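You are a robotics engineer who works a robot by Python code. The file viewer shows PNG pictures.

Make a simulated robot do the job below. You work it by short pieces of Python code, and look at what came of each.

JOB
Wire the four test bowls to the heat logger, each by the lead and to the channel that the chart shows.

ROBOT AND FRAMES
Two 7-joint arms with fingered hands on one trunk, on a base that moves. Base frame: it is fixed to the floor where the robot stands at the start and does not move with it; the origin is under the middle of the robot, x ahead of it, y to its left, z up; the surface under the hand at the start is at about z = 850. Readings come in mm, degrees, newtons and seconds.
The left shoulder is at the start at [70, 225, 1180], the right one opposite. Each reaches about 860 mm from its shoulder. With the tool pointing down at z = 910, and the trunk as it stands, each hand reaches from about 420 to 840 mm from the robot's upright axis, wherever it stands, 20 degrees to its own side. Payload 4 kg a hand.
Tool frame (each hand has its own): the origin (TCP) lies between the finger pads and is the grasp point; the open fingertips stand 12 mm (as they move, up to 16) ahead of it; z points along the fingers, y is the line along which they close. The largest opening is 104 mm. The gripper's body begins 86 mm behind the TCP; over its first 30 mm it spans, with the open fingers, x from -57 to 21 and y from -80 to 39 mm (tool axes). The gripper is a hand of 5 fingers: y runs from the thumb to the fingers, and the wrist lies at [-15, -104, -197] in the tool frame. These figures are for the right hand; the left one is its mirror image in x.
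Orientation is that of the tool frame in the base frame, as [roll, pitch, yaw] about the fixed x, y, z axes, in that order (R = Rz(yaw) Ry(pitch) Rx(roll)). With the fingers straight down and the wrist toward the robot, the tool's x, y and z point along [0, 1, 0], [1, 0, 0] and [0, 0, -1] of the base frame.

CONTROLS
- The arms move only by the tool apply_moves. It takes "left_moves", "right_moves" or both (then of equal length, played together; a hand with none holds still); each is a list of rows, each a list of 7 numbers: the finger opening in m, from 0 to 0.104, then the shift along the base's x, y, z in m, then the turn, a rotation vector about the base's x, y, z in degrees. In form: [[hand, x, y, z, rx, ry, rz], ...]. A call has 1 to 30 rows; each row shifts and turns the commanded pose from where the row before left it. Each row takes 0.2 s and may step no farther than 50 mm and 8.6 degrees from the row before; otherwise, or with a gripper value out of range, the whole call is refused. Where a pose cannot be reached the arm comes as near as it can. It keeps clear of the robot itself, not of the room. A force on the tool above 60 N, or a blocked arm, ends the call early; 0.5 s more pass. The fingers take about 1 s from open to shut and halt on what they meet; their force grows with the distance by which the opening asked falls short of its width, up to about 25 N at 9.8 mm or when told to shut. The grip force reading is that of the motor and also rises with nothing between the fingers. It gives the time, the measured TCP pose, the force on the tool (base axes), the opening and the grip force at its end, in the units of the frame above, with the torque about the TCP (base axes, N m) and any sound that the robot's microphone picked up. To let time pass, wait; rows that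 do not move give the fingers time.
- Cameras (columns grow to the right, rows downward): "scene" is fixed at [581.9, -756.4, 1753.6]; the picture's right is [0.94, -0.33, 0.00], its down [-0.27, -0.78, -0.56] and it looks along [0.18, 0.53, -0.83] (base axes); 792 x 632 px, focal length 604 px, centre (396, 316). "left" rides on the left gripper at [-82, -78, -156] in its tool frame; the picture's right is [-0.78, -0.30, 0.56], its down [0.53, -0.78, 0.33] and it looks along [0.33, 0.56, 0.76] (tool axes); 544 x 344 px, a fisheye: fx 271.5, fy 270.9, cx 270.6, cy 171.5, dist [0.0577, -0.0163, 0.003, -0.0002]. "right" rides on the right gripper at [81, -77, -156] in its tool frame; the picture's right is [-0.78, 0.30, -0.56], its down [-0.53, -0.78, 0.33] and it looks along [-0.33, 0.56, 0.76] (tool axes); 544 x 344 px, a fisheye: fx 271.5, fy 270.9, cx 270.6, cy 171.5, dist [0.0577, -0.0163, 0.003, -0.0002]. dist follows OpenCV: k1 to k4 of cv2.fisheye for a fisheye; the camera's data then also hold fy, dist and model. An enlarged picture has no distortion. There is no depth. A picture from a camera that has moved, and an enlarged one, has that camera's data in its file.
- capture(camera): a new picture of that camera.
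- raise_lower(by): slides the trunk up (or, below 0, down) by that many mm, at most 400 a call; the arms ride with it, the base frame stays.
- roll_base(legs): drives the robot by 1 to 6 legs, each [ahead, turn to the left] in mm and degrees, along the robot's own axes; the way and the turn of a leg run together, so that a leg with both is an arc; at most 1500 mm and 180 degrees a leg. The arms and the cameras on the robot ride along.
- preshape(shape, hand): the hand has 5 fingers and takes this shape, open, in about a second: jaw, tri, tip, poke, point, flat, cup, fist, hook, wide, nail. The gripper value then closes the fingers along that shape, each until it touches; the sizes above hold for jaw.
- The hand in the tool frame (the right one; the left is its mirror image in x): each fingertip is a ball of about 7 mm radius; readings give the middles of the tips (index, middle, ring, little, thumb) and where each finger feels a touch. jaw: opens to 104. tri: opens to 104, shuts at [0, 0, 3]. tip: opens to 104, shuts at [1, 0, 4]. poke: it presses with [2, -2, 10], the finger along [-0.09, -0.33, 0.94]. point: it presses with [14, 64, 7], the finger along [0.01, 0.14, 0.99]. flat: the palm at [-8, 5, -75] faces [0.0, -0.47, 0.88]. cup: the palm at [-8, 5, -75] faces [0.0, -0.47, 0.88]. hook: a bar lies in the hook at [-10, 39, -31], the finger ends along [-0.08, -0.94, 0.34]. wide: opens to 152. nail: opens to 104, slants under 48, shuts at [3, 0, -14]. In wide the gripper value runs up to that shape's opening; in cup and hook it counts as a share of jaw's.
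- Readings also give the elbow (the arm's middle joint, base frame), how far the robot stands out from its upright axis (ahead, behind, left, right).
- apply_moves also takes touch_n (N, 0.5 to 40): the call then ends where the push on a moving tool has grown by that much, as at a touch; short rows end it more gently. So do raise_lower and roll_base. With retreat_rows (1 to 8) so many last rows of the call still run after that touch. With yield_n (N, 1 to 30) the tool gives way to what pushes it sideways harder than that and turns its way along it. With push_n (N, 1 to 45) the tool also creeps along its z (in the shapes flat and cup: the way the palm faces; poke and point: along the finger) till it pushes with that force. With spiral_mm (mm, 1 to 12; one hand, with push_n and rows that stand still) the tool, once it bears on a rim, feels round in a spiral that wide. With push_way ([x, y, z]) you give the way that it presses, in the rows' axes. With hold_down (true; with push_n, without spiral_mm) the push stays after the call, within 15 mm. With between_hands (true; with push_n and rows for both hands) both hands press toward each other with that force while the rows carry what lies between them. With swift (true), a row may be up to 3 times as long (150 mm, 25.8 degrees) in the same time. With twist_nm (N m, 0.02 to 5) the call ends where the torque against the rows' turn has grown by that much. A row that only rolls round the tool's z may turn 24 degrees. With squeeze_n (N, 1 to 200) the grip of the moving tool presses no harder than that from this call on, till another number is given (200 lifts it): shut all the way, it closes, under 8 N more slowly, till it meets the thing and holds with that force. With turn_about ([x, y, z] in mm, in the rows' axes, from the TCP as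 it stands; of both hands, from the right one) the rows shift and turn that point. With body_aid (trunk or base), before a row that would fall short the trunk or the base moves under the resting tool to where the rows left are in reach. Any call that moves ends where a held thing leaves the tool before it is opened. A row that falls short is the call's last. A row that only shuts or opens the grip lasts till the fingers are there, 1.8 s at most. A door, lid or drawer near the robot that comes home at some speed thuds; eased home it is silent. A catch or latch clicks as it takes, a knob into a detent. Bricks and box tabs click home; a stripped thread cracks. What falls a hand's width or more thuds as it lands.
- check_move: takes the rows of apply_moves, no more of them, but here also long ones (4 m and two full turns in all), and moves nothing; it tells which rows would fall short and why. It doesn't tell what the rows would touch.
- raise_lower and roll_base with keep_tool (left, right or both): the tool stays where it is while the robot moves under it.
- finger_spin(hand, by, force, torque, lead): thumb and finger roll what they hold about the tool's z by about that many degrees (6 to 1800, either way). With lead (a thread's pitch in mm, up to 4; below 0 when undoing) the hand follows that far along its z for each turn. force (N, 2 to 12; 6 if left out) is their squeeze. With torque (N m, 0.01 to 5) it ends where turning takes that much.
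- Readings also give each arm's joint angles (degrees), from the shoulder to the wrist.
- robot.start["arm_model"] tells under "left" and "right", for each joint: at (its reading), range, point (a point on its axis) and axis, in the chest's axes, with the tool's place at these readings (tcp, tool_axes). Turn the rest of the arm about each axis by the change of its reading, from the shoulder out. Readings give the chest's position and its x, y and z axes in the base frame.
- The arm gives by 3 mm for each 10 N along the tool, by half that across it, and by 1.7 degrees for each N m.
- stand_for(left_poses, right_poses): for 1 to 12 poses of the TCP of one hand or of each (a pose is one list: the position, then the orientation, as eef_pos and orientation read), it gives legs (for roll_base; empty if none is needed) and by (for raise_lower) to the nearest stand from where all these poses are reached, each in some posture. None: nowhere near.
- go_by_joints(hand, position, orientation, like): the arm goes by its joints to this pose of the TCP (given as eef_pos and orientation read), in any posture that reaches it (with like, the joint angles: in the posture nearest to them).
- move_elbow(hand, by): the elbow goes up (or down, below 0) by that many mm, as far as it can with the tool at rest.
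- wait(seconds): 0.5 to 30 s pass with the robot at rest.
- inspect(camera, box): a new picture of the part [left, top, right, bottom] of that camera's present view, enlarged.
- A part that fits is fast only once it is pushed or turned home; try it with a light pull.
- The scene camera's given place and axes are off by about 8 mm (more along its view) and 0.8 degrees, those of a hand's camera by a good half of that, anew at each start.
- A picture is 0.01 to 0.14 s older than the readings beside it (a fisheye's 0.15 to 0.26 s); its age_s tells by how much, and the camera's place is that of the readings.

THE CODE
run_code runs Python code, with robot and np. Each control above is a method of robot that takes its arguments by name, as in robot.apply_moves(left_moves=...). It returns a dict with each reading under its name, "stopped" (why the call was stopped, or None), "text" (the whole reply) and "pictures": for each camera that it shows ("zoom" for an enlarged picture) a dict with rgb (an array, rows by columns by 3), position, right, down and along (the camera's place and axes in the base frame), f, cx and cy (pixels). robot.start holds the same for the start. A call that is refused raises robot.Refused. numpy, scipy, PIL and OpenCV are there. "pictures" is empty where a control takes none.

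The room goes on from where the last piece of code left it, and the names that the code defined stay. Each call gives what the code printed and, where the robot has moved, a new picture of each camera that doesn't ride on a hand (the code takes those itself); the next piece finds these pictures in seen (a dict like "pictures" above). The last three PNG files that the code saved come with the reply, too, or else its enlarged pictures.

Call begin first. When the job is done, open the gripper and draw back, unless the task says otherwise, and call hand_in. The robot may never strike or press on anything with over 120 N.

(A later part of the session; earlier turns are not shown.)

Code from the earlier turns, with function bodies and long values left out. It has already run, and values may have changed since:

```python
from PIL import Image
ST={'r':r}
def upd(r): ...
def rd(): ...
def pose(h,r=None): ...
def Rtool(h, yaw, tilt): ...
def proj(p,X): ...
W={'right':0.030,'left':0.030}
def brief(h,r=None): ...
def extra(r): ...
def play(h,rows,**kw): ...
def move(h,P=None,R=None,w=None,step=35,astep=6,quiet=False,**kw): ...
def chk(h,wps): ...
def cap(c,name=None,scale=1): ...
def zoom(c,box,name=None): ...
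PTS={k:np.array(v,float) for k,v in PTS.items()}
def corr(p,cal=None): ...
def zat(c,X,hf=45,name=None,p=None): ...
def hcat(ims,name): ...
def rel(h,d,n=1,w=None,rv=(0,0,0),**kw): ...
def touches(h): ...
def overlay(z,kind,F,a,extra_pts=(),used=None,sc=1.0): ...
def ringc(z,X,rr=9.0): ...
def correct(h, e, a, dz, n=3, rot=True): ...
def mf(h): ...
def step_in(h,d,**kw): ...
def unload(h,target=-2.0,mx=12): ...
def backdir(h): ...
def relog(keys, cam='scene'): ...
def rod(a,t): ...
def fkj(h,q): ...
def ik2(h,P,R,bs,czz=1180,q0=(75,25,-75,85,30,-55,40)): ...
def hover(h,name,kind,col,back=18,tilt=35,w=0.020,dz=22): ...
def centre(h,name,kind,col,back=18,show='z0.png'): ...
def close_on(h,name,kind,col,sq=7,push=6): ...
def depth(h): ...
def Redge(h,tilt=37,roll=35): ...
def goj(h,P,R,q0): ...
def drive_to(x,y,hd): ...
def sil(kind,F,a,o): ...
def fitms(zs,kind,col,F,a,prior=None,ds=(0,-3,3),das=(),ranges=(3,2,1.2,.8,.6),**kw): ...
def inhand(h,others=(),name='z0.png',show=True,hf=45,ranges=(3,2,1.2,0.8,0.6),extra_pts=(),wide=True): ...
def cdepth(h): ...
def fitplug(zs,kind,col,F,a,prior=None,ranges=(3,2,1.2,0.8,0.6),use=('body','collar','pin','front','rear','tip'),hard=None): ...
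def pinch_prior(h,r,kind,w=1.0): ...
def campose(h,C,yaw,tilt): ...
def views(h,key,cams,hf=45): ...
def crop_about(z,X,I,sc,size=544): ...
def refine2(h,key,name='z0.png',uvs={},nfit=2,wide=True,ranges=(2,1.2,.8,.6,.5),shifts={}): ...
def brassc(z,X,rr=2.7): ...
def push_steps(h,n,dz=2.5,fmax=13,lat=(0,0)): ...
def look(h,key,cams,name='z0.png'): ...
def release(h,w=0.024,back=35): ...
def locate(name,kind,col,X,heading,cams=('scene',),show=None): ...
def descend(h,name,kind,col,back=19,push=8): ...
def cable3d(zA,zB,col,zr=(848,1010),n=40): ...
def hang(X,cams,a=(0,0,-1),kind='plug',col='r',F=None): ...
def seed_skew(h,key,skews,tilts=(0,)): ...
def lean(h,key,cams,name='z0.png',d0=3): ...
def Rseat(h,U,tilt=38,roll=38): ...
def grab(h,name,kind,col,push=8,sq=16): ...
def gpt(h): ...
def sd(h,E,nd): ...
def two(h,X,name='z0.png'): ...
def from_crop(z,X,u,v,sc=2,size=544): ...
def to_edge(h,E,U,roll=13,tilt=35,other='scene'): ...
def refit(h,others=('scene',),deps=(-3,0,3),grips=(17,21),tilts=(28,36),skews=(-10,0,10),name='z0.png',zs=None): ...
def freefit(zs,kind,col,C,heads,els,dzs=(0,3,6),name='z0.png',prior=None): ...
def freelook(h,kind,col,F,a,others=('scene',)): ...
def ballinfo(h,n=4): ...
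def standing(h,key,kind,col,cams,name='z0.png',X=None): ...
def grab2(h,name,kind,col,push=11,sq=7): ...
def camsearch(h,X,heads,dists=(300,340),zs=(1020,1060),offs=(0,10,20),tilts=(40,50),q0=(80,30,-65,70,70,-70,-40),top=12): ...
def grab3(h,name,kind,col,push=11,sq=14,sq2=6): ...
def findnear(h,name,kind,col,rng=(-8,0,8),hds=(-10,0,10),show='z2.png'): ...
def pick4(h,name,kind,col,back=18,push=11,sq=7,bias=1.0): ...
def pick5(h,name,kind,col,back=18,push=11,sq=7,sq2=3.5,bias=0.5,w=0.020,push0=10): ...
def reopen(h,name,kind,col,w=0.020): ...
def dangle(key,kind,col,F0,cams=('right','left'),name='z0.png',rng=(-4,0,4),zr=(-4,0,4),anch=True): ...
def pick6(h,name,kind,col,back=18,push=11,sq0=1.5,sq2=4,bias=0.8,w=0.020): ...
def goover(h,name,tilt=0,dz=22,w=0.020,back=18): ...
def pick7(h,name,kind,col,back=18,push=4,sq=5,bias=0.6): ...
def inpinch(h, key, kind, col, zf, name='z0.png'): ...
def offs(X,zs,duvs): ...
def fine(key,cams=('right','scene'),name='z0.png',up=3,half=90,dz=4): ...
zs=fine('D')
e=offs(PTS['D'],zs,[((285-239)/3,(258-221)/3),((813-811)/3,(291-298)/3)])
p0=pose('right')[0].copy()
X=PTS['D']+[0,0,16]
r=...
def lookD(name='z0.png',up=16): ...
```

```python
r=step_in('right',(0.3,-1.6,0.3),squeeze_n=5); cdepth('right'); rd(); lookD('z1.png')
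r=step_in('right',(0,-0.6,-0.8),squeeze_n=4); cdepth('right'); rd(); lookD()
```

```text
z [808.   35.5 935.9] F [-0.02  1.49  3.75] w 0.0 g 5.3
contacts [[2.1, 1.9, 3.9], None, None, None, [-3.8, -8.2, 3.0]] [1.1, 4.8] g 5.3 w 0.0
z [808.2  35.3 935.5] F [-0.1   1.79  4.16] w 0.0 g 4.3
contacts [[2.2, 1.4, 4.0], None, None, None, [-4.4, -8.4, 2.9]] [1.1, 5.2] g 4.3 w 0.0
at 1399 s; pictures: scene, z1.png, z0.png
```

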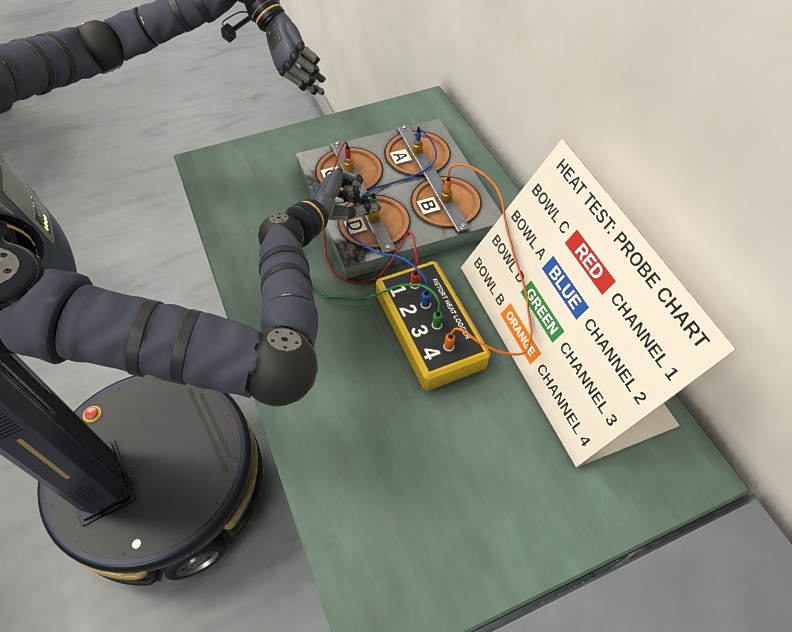

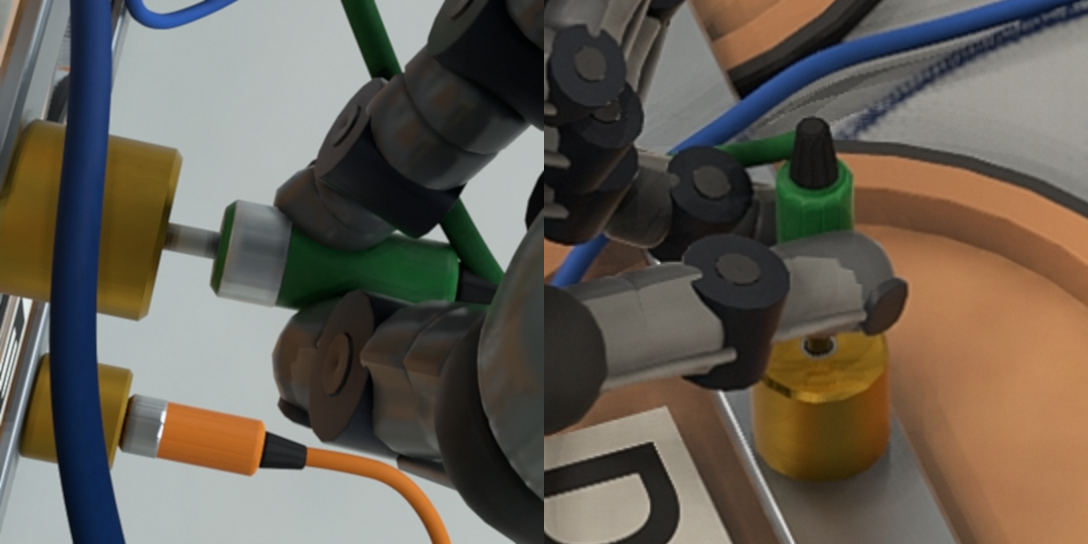

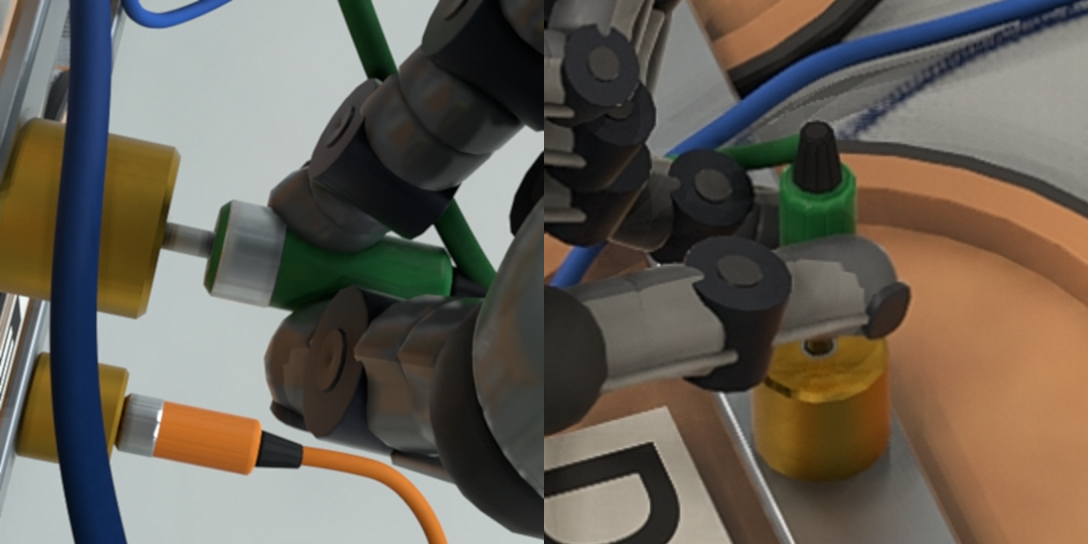

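```python
rows=[[0.0,0,0,0.0008,0,0,0]]*2+[[0.016,0,0,0,0,0,0]]*3
W['right']=0.016; play('right',rows); rel('right',(0,0,0),n=2,w=0.022); print(touches('right'))
R=Rtool('right',85,58)
move('right',np.array([809.3,33.0,944]),R,step=3,astep=3,touch_n=2); rel('right',(0,0,0),n=2); rd(); print(touches('right'))
inpinch('right','D','probe','g',919.0,name='z1.png'); lookD()
```

```text
{}
right pos [810.9, 34.4, 944.8] ori [179.8, 57.9, 174.4] F [-0.9, 0.4, 0.8] w 20.6 g 0.1 q [86.0, 40.0, -107.0, 108.0, 9.0, -44.0, 20.0] elb [590.0, -349.0, 1157.0] stop None
   err 2.3 0.5
{}
F [811.99  32.94 920.15] a [-0.03 -0.03 -1.  ] 52 axis at pinch [ 0.47 -0.7   2.46]
depth of axis beyond TCP 1.88 grip from front 22.7
at 1404 s; pictures: scene, z1.png, z0.png
```

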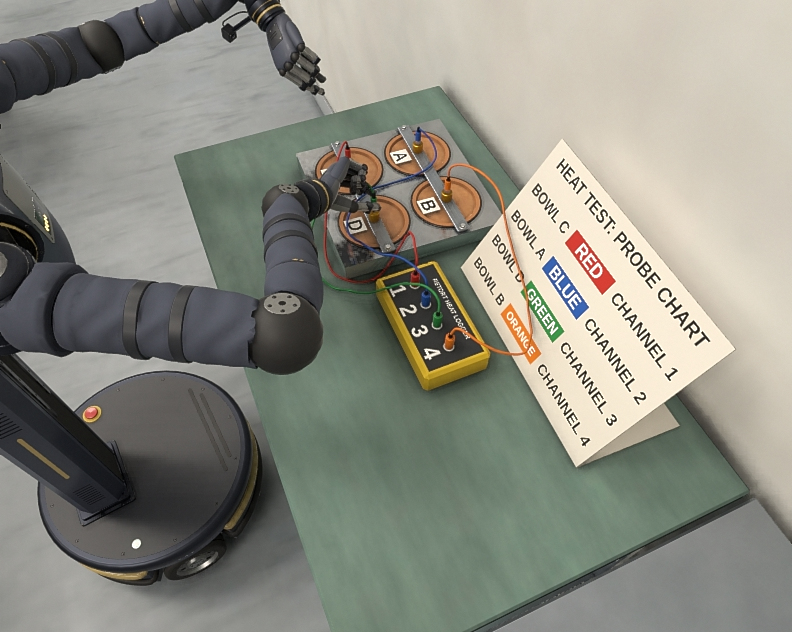

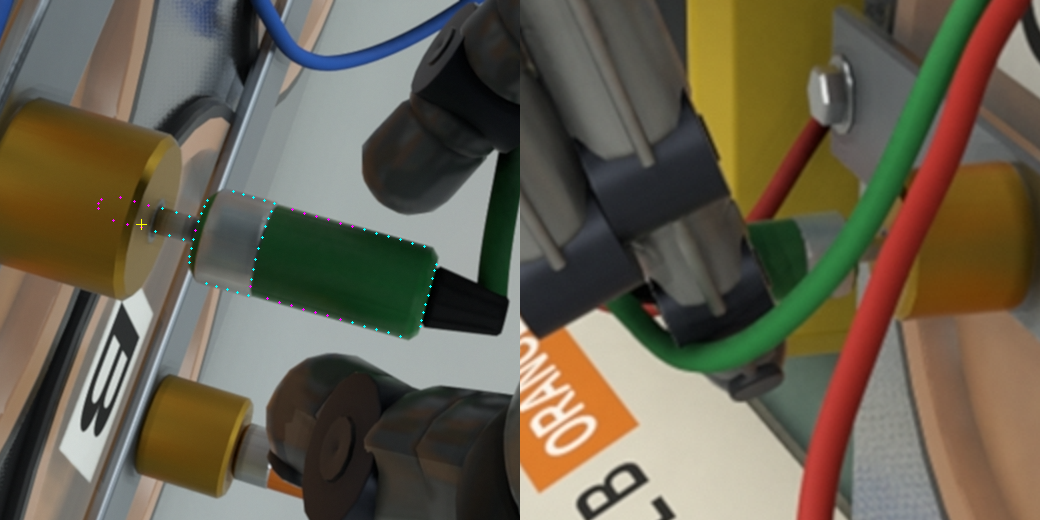

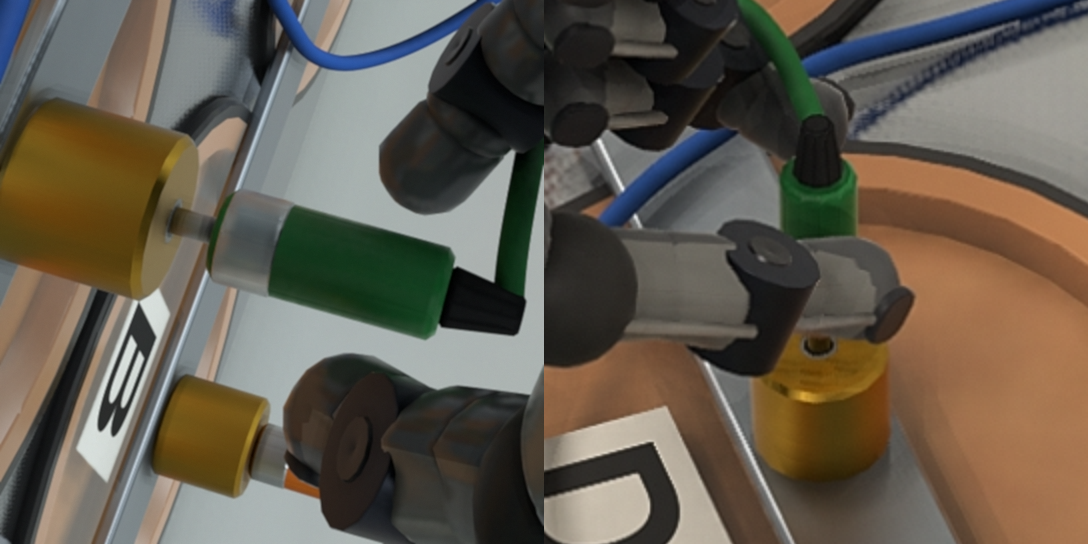

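```python
rel('right',(-2.4,1.2,15.5),n=5); rel('right',(0,0,0),n=5,w=0.0,squeeze_n=4); print(pose('right')[0],mf('right')); cdepth('right'); print(ST['r']['right_fingertips'][0],ST['r']['right_fingertips'][4])
rd(); lookD('z1.png',up=22)
r=rel('right',(0,0,-6),n=6,touch_n=2.5); print(pose('right')[0],mf('right')); cdepth('right')
rd(); lookD(up=22)
```

```text
[806.8  35.4 959.3] [-0.25  0.38 -0.03]
contacts [[1.3, -1.1, 7.1], None, None, None, [0.2, -7.2, 4.9]] [5.5, 4.1] g 3.8 w 0.7
[2.0, 3.6, 3.2] [-0.1, -12.7, 2.9]
  >> stopped in row 4 (right hand): the force on the tool changed by as much as was asked; the commanded pose now lies on the row's line, as far along as the tool got
STOPPED stopped in row 4 (right hand): the force on the tool changed by as much as was asked; the commanded pose now lies on the row's line, as far along as the tool got
[806.5  36.4 959.8] [-1.1  0.9  1. ]
contacts [[0.9, -0.9, 6.6], None, None, None, [-0.3, -7.4, 5.6]] [5.2, 5.0] g 3.9 w 0.7
at 1411 s; pictures: scene, z1.png, z0.png
```

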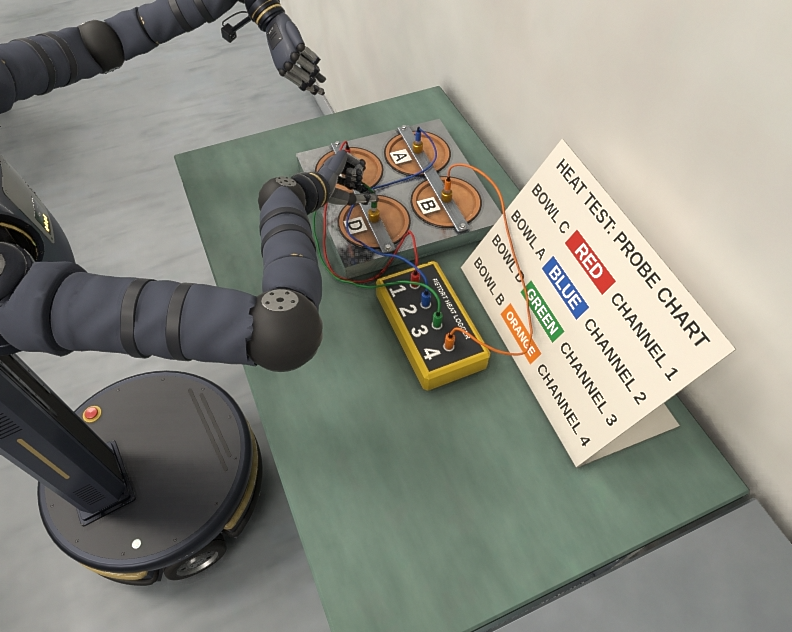

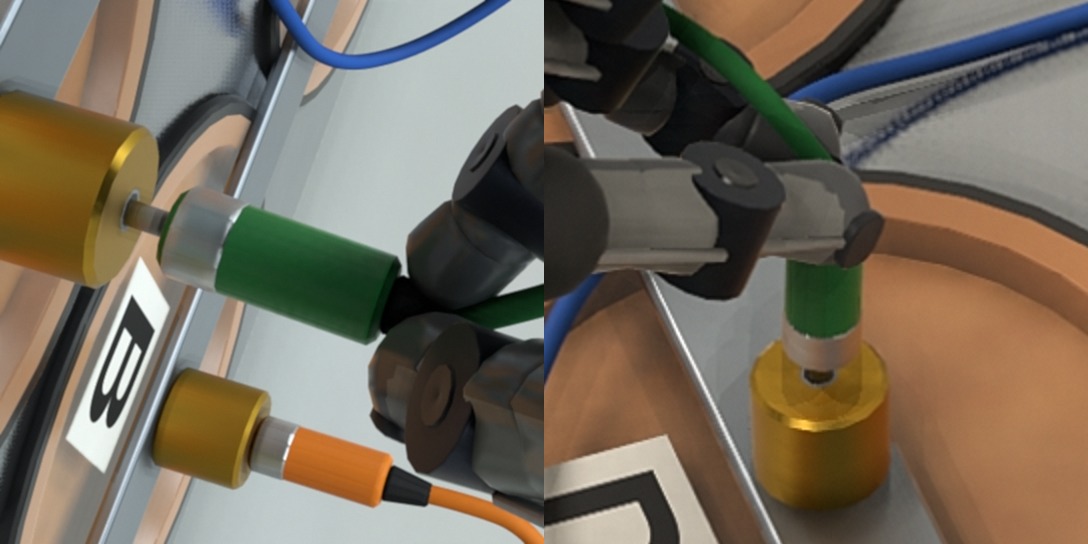

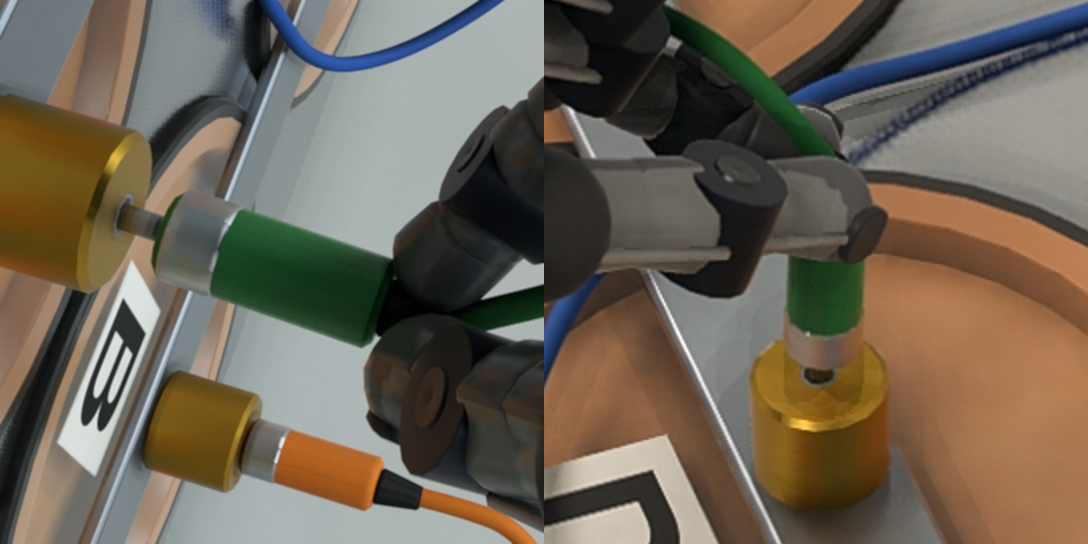

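```python
rel('right',(0,0,2),n=1); rel('right',(0,0,0),n=3,w=0.014); rel('right',(2.6,0.3,0),n=2); rel('right',(0,0,0),n=4,w=0.0,squeeze_n=4); print(pose('right')[0],mf('right')); cdepth('right')
r=rel('right',(0,0,-5),n=5,touch_n=2.5); print(pose('right')[0],mf('right')); cdepth('right')
rd(); lookD(up=22)
```

```text
[810.5  35.2 959.3] [0.08 0.22 0.15]
contacts [[2.8, -1.5, 3.9], None, None, None, [1.2, -6.5, 3.1]] [1.9, 2.1] g 2.8 w 0.5
  >> stopped in row 5 (right hand): the force on the tool changed by as much as was asked; the commanded pose now lies on the row's line, as far along as the tool got
STOPPED stopped in row 5 (right hand): the force on the tool changed by as much as was asked; the commanded pose now lies on the row's line, as far along as the tool got
[809.4  34.8 958.8] [0.5 0.4 0.9]
contacts [[1.3, -1.4, 4.3], None, None, None, [0.3, -5.7, 3.7]] [3.0, 3.0] g 4.2 w 0.2
at 1417 s; pictures: scene, z0.png
```

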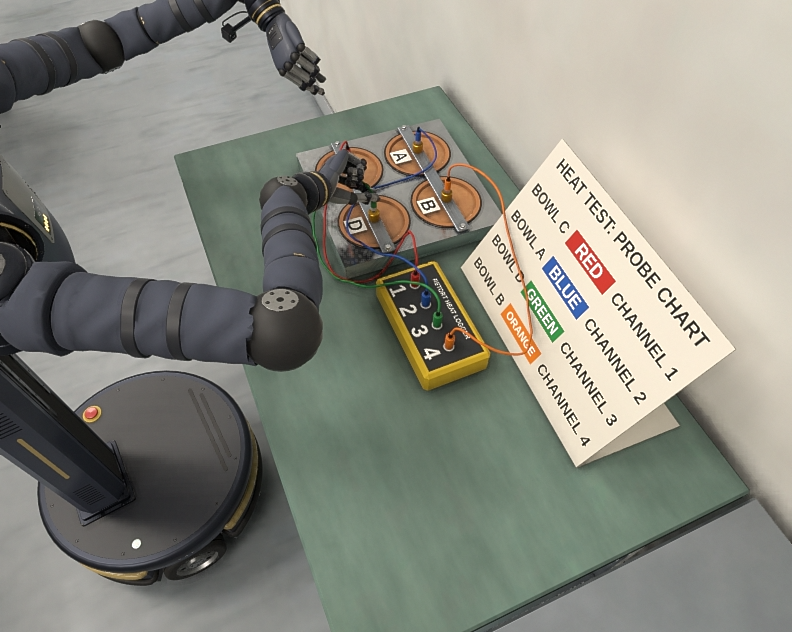

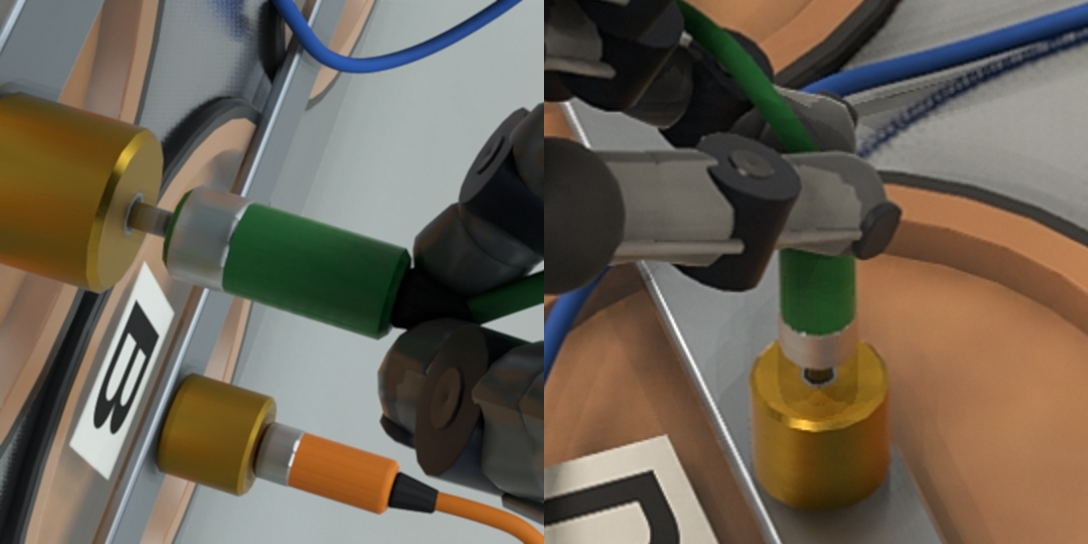

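```python
r=step_in('right',(0.4,0,-2.5),squeeze_n=8); cdepth('right')
for i in range(9):
    if r['stopped'] or not r.get('right_touch') or 'snap' in r['text'] or mf('right')[2]>17: break
    t=r['right_touch']
    if t[0] and t[4] and min(t[0][2],t[4][2])>6.5: print('creeping out'); break
    r=step_in('right',(0,0,-2.5),squeeze_n=11); cdepth('right')
rd(); lookD(up=20)
```

```text
z [810.6  36.9 958.8] F [0.31 1.11 5.5 ] w 0.2 g 8.0
contacts [[5.9, -0.9, 5.2], None, None, None, [0.8, -6.7, 3.4]] [1.5, 2.5] g 8.0 w 0.2
z [810.7  36.2 957. ] F [-0.02  1.14  6.74] w 0.2 g 10.9
contacts [[2.2, -0.9, 4.7], None, None, None, [-1.0, -7.1, 3.1]] [2.9, 3.2] g 10.9 w 0.2
z [810.6  36.5 956.9] F [-0.19  1.03  7.91] w 0.2 g 10.9
contacts [[1.8, -0.4, 4.8], None, None, None, [-0.8, -6.9, 2.7]] [3.2, 2.7] g 10.9 w 0.2
z [810.3  36.1 956.4] F [0.08 1.31 9.75] w 0.2 g 11.4
contacts [[2.1, -1.3, 4.7], None, None, None, [-0.3, -6.3, 3.4]] [3.0, 3.1] g 11.4 w 0.2
  >> heard: snap
z [810.3  36.5 951.9] F [ 0.11  1.37 10.14] w 0.2 g 10.9
contacts [[2.4, 0.2, 5.0], None, None, None, [-1.8, -7.1, 2.9]] [3.1, 3.4] g 10.9 w 0.2
at 1423 s; pictures: scene, z0.png
```

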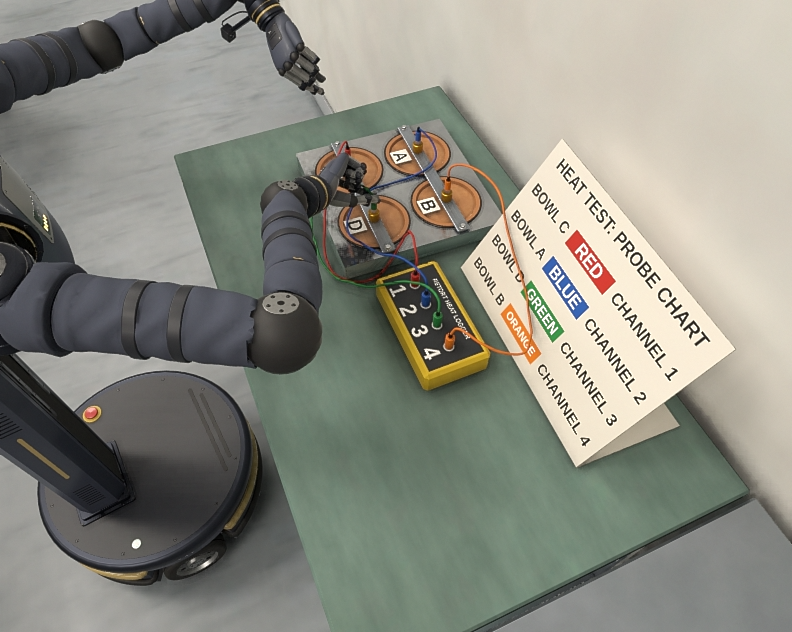

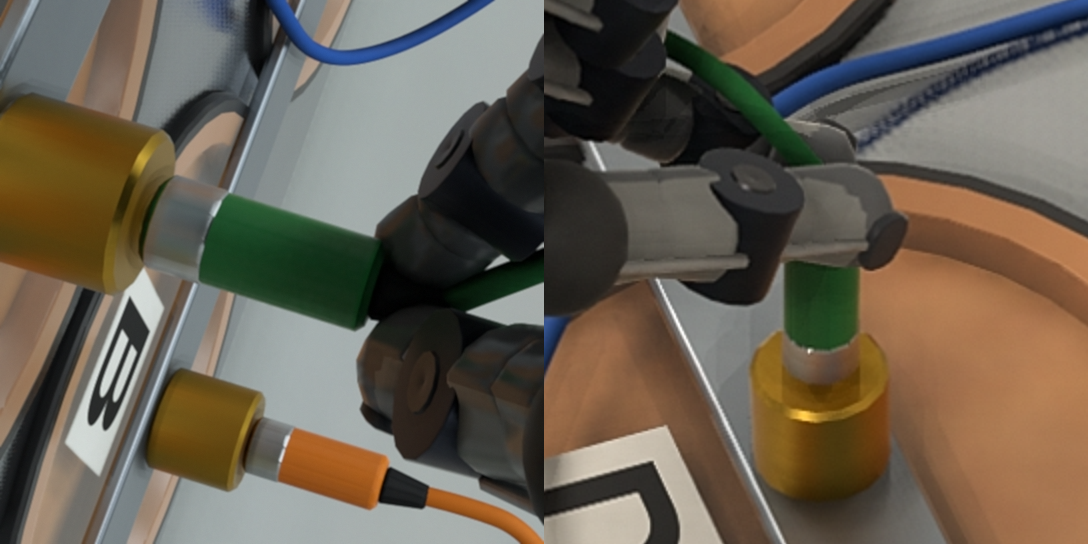

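```python
step_in('right',(0,0,-2.8)); cdepth('right')
f=mf('right')[2]; up=max(0,(f-2.0)*0.72)
rows=[[0.0,0,0,up/2000,0,0,0]]*2+[[0.0,0,0,0,0,0,0]]+[[0.020,0,0,0,0,0,0]]*3
W['right']=0.020; play('right',rows); brief('right')
rel('right',(-3,0,-14),n=3); b=backdir('right'); r=rel('right',b*35,n=7,touch_n=2); rd(); brief('right'); print(touches('right'))
zat('scene',PTS['D']+[-30,0,20],60,name='z0.png'); zat('left',PTS['D']+[-30,10,20],70,name='z1.png'); cap('right','z2.png',1.5)
```

```text
z [810.8  36.2 950.6] F [-0.05  1.05  9.88] w 0.2 g 10.8
contacts [[1.7, 0.4, 4.5], None, None, None, [-2.6, -7.0, 3.6]] [3.0, 4.4] g 10.8 w 0.2
right pos [813.3, 32.6, 948.0] ori [179.5, 57.7, 174.1] F [0.34, -1.59, -0.03] w 22.7 g 0.0 q [86.0, 40.0, -106.0, 108.0, 11.0, -44.0, 19.0] elb [590.0, -350.0, 1157.0] stop None
right pos [773.8, 37.9, 936.5] ori [179.4, 57.7, 174.2] F [0.07, 0.03, -0.22] w 22.2 g 0.1 q [82.0, 40.0, -106.0, 114.0, 5.0, -51.0, 22.0] elb [587.0, -347.0, 1143.0] stop None
{}
at 1430 s; pictures: scene, z0.png, z1.png, z2.png
```

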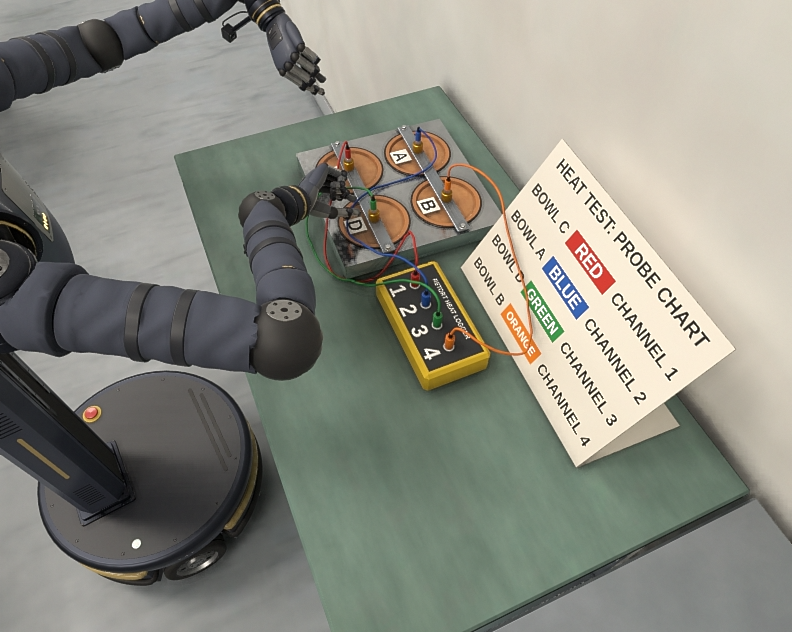

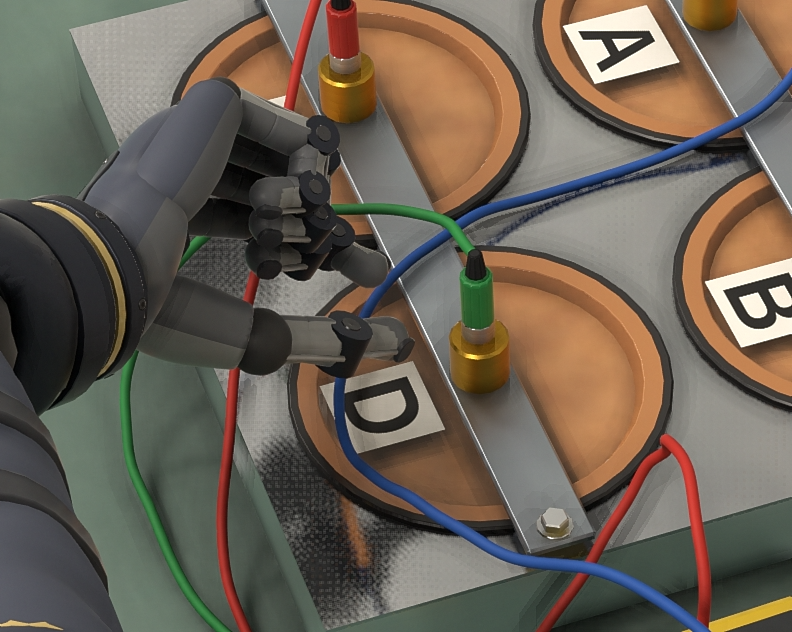

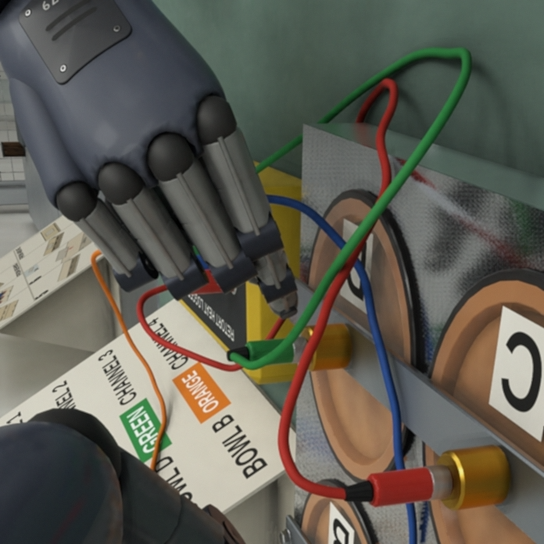

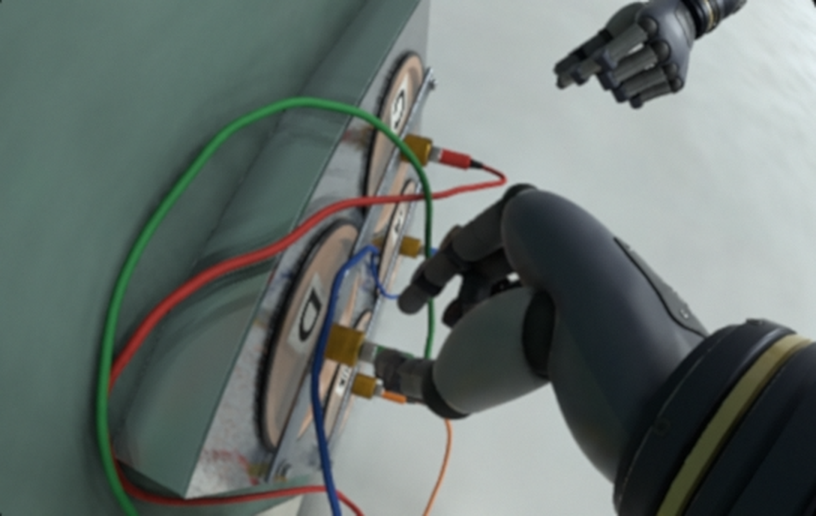

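```python
rel('right',(-15,-12,8),n=4); rel('right',(0,0,0),n=2); rd()
def strip(c,keys,hf=16,name=None,dz=4,size=360):
    pp=cap(c); row=[]
    for k in keys:
        z=zat(c,PTS[k]+[0,0,dz],45 if c!='scene' else 52,p=pp); u=proj(corr(z),PTS[k]+[0,0,dz])[0]; d=np.linalg.norm(PTS[k]-np.array(z['position'])); half=int(hf*z['f']/d)
        I=Image.fromarray(z['rgb']).crop((int(u[0])-half,int(u[1])-half,int(u[0])+half,int(u[1])+half)).resize((size,size),Image.BICUBIC); row.append(np.array(I))
    im=np.hstack(row)
    if name: Image.fromarray(im).save(name)
    return im
Image.fromarray(np.vstack([strip('right','ABCD',22),strip('left','ABCD',22)])).save('z0.png')
```

```text
at 1432 s; pictures: scene, z0.png
```

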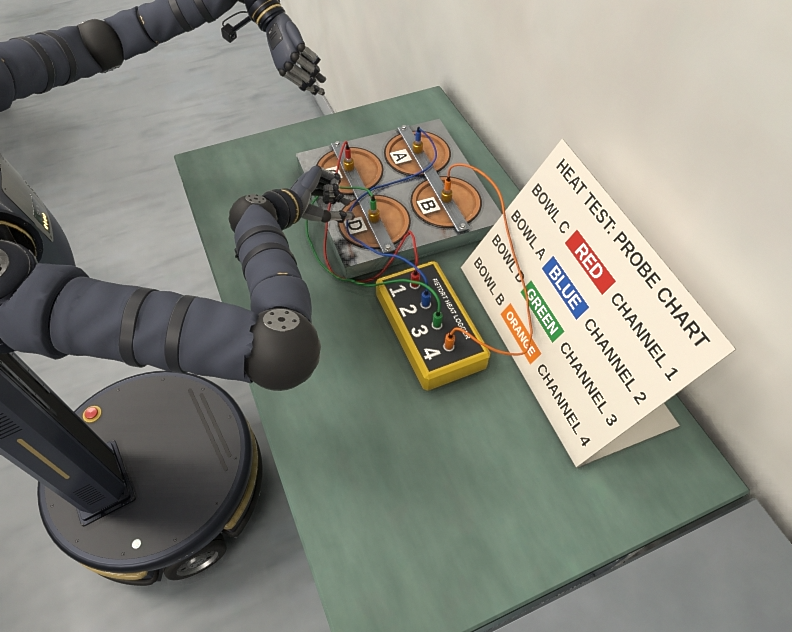

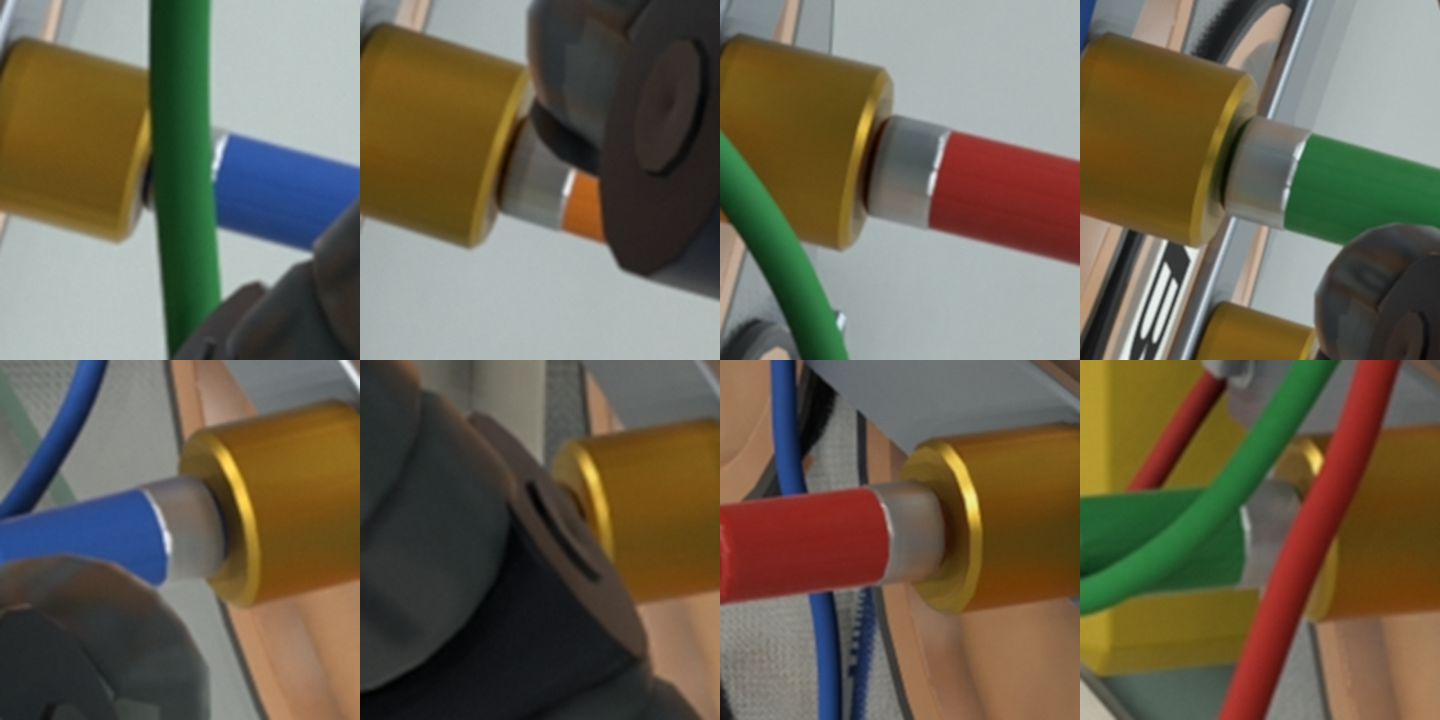

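```python
p,R=pose('right'); move('right',p+[-25,-10,90],R,step=20,quiet=True); print(touches('right'))
Pc,Rc=campose('right',(590,-400,985),90,56); print(Pc)
wp=[(np.array([700,-150,1060]),Rtool('right',85,56)),(Pc+[-20,0,70],Rc),(Pc,Rc)]
t=chk('right',wp)
if 'every row' in t:
    for P_,R_ in wp: move('right',P_,R_,step=25,quiet=True)
    rel('right',(0,0,0),n=2); rd(); brief('right')
    cap('right','z1.png',1.5); strip('right','1234',22,name='z0.png',dz=8)
```

```text
{}
[ 764.9  -322.5   965.33]
CHECK every row is in reach
right fingertips at the last pose, as now bent (base frame): [[770.0, -307.0, 963.0], [733.0, -327.0, 999.0], [735.0, -331.0, 1017.0], [736.0, -332.0, 1030.0], [770.0, -342.0, 963.0]]
right pos [702.4, -153.4, 1061.3] ori [180.0, 56.4, 174.9] F [0.3, 0.0, -0.4] w 22.2 g 0.1 q [106.0, 85.0, -106.0, 141.0, 44.0, -40.0, -13.0] elb [405.0, -523.0, 1189.0] stop None
   err 4.4 0.4
right pos [764.5, -323.7, 963.4] ori [-179.9, 56.1, -179.8] F [0.07, -0.11, 0.2] w 22.2 g 0.0 q [101.0, 98.0, -116.0, 111.0, 130.0, -20.0, -121.0] elb [328.0, -543.0, 1162.0] stop None
at 1439 s; pictures: scene, z1.png, z0.png
```

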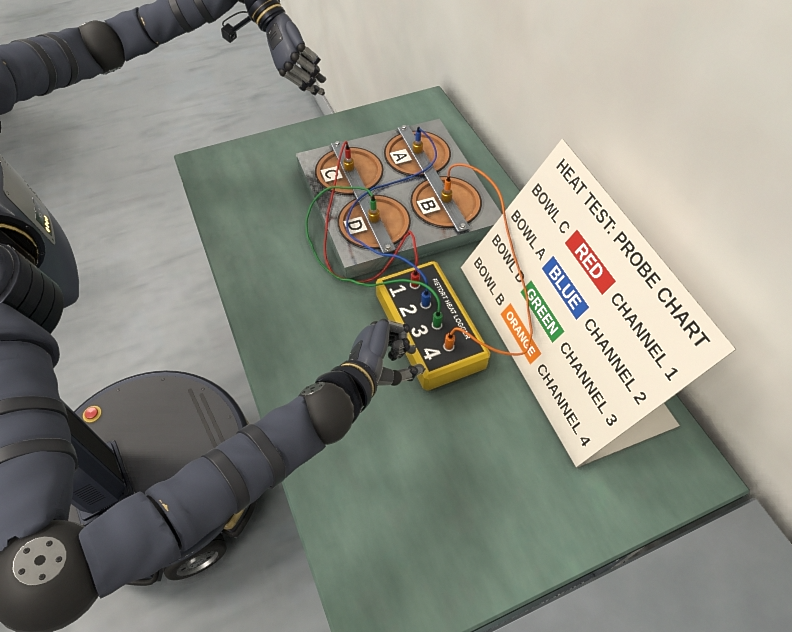

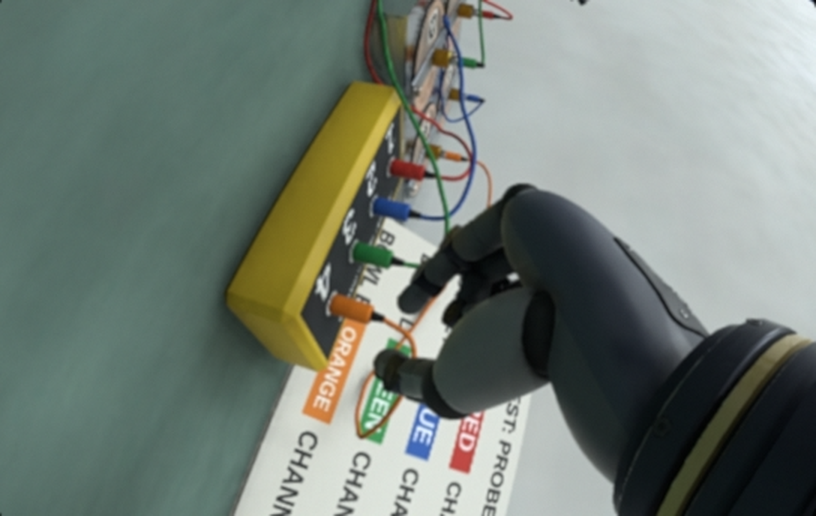

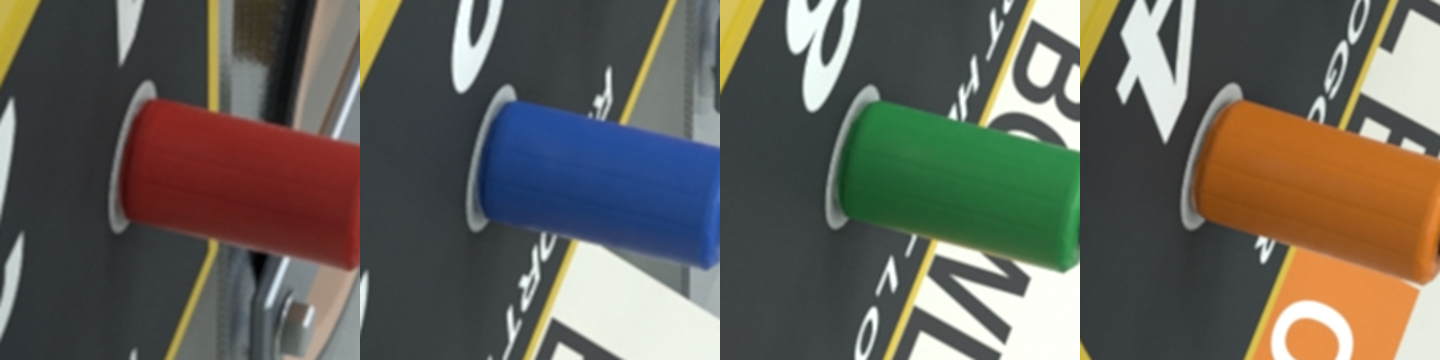

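```python
p,R=pose('right'); move('right',p+[-50,-20,70],R,step=25,quiet=True)
tR=(np.array([620,-520,1090]),Rtool('right',45,35))
if 'every row' in chk('right',[tR]): move('right',*tR,quiet=True)
p,R=pose('left'); move('left',p+[-40,40,70],R,step=25,quiet=True)
tL=(np.array([660,430,1120]),Rtool('left',-60,35))
if 'every row' in chk('left',[tL]): move('left',*tL,quiet=True)
rel('right',(0,0,0),n=3,w=0.09); rel('left',(0,0,0),n=3,w=0.09)
r=upd(robot.wait(seconds=4)); extra(r); brief('left'); brief('right')
zoom('scene',[290,110,560,400],'z0.png'); zoom('scene',[440,120,750,480],'z1.png')
S0=robot.start['pictures']['scene']['rgb']; S1=cap('scene')['rgb']
Image.fromarray(np.hstack([S0[80:500,160:760],S1[80:500,160:760]])).save('z2.png')
```

```text
CHECK every row is in reach
right fingertips at the last pose, as now bent (base frame): [[633.0, -509.0, 1087.0], [603.0, -507.0, 1135.0], [607.0, -516.0, 1150.0], [610.0, -520.0, 1162.0], [608.0, -533.0, 1088.0]]
CHECK every row is in reach
left fingertips at the last pose, as now bent (base frame): [[672.0, 414.0, 1116.0], [641.0, 423.0, 1164.0], [647.0, 430.0, 1180.0], [652.0, 434.0, 1191.0], [652.0, 448.0, 1117.0]]
left pos [659.5, 430.7, 1119.4] ori [-179.8, -34.7, 29.9] F [0.15, -0.06, -0.05] w 92.2 g 0.1 q [68.0, 67.0, -41.0, 104.0, 90.0, -70.0, -52.0] elb [259.0, 545.0, 1143.0] stop None
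right pos [621.1, -518.2, 1090.2] ori [-179.6, 35.0, 135.3] F [-0.01, -0.01, -0.07] w 91.3 g 0.1 q [88.0, 126.0, -74.0, 117.0, 101.0, -53.0, -54.0] elb [172.0, -525.0, 1197.0] stop None
at 1453 s; pictures: scene, z0.png, z1.png, z2.png
```

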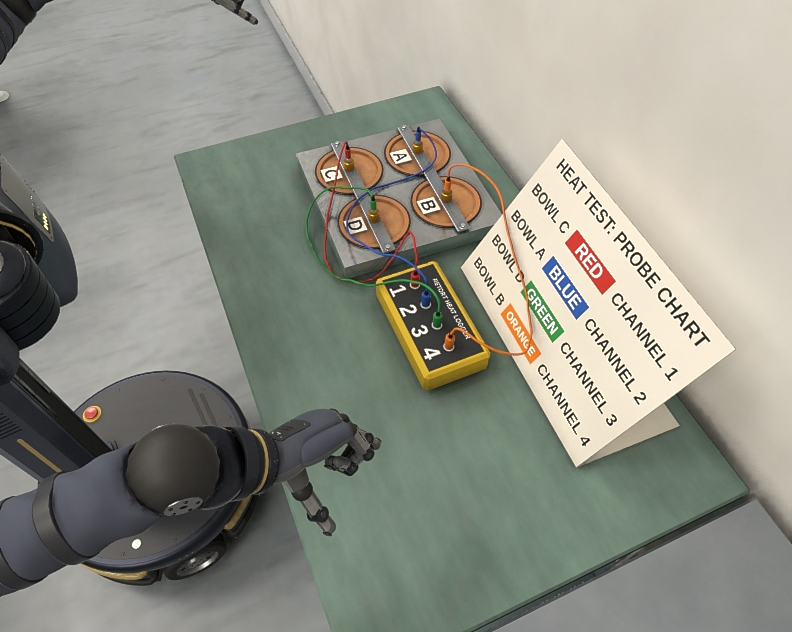

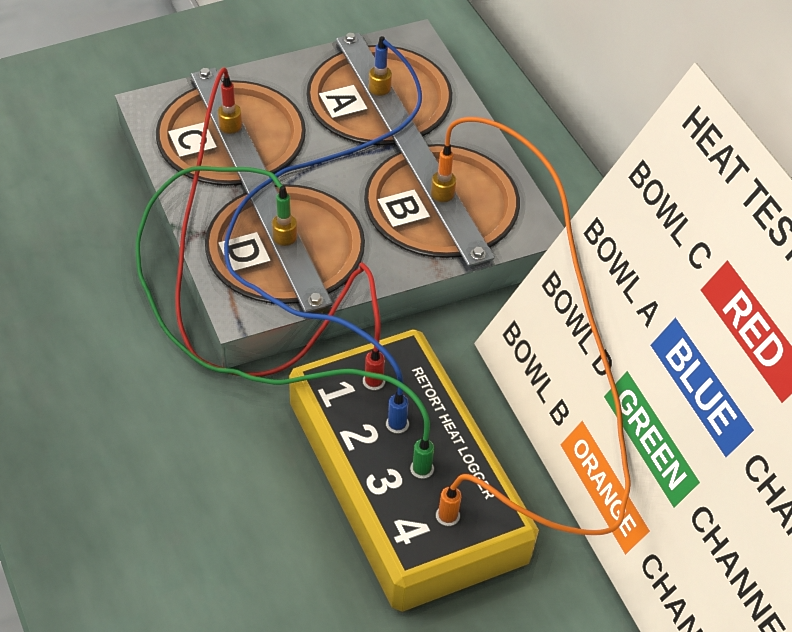

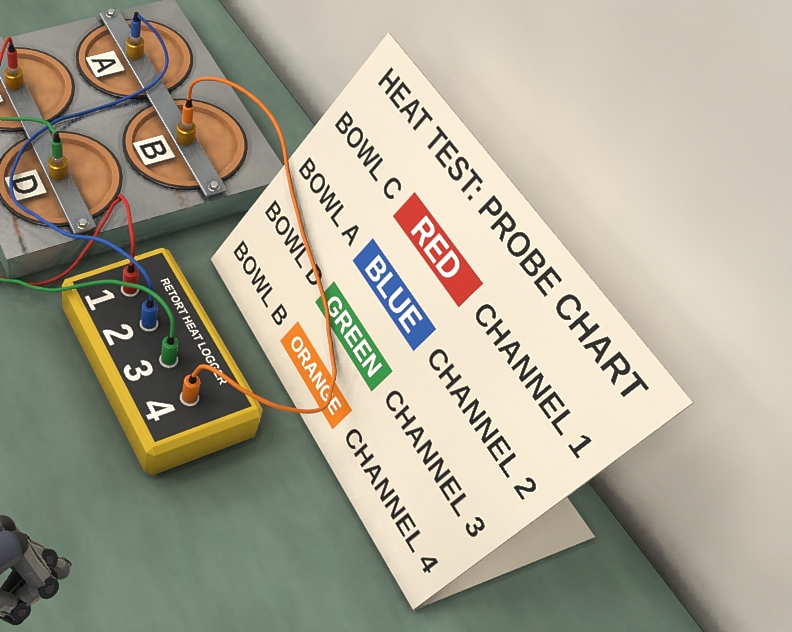

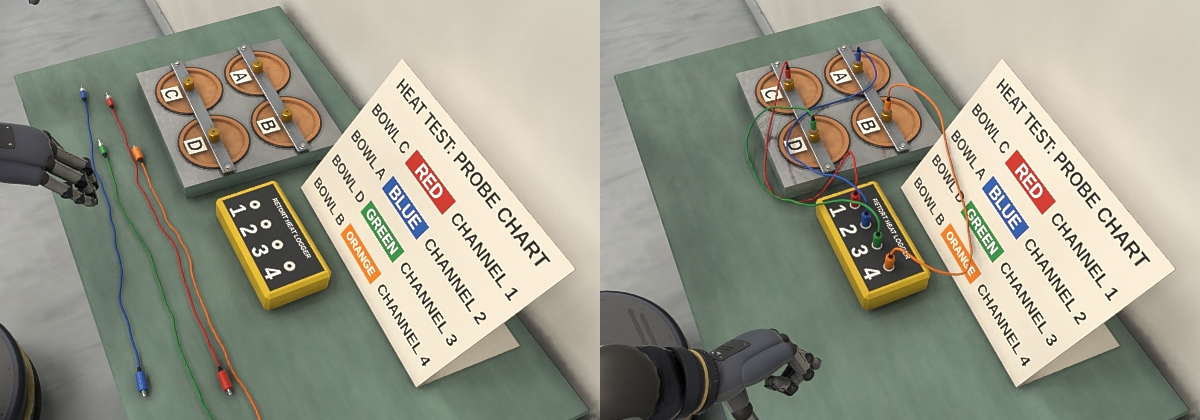

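Request:
hand_in()

```text
Handed in.
```

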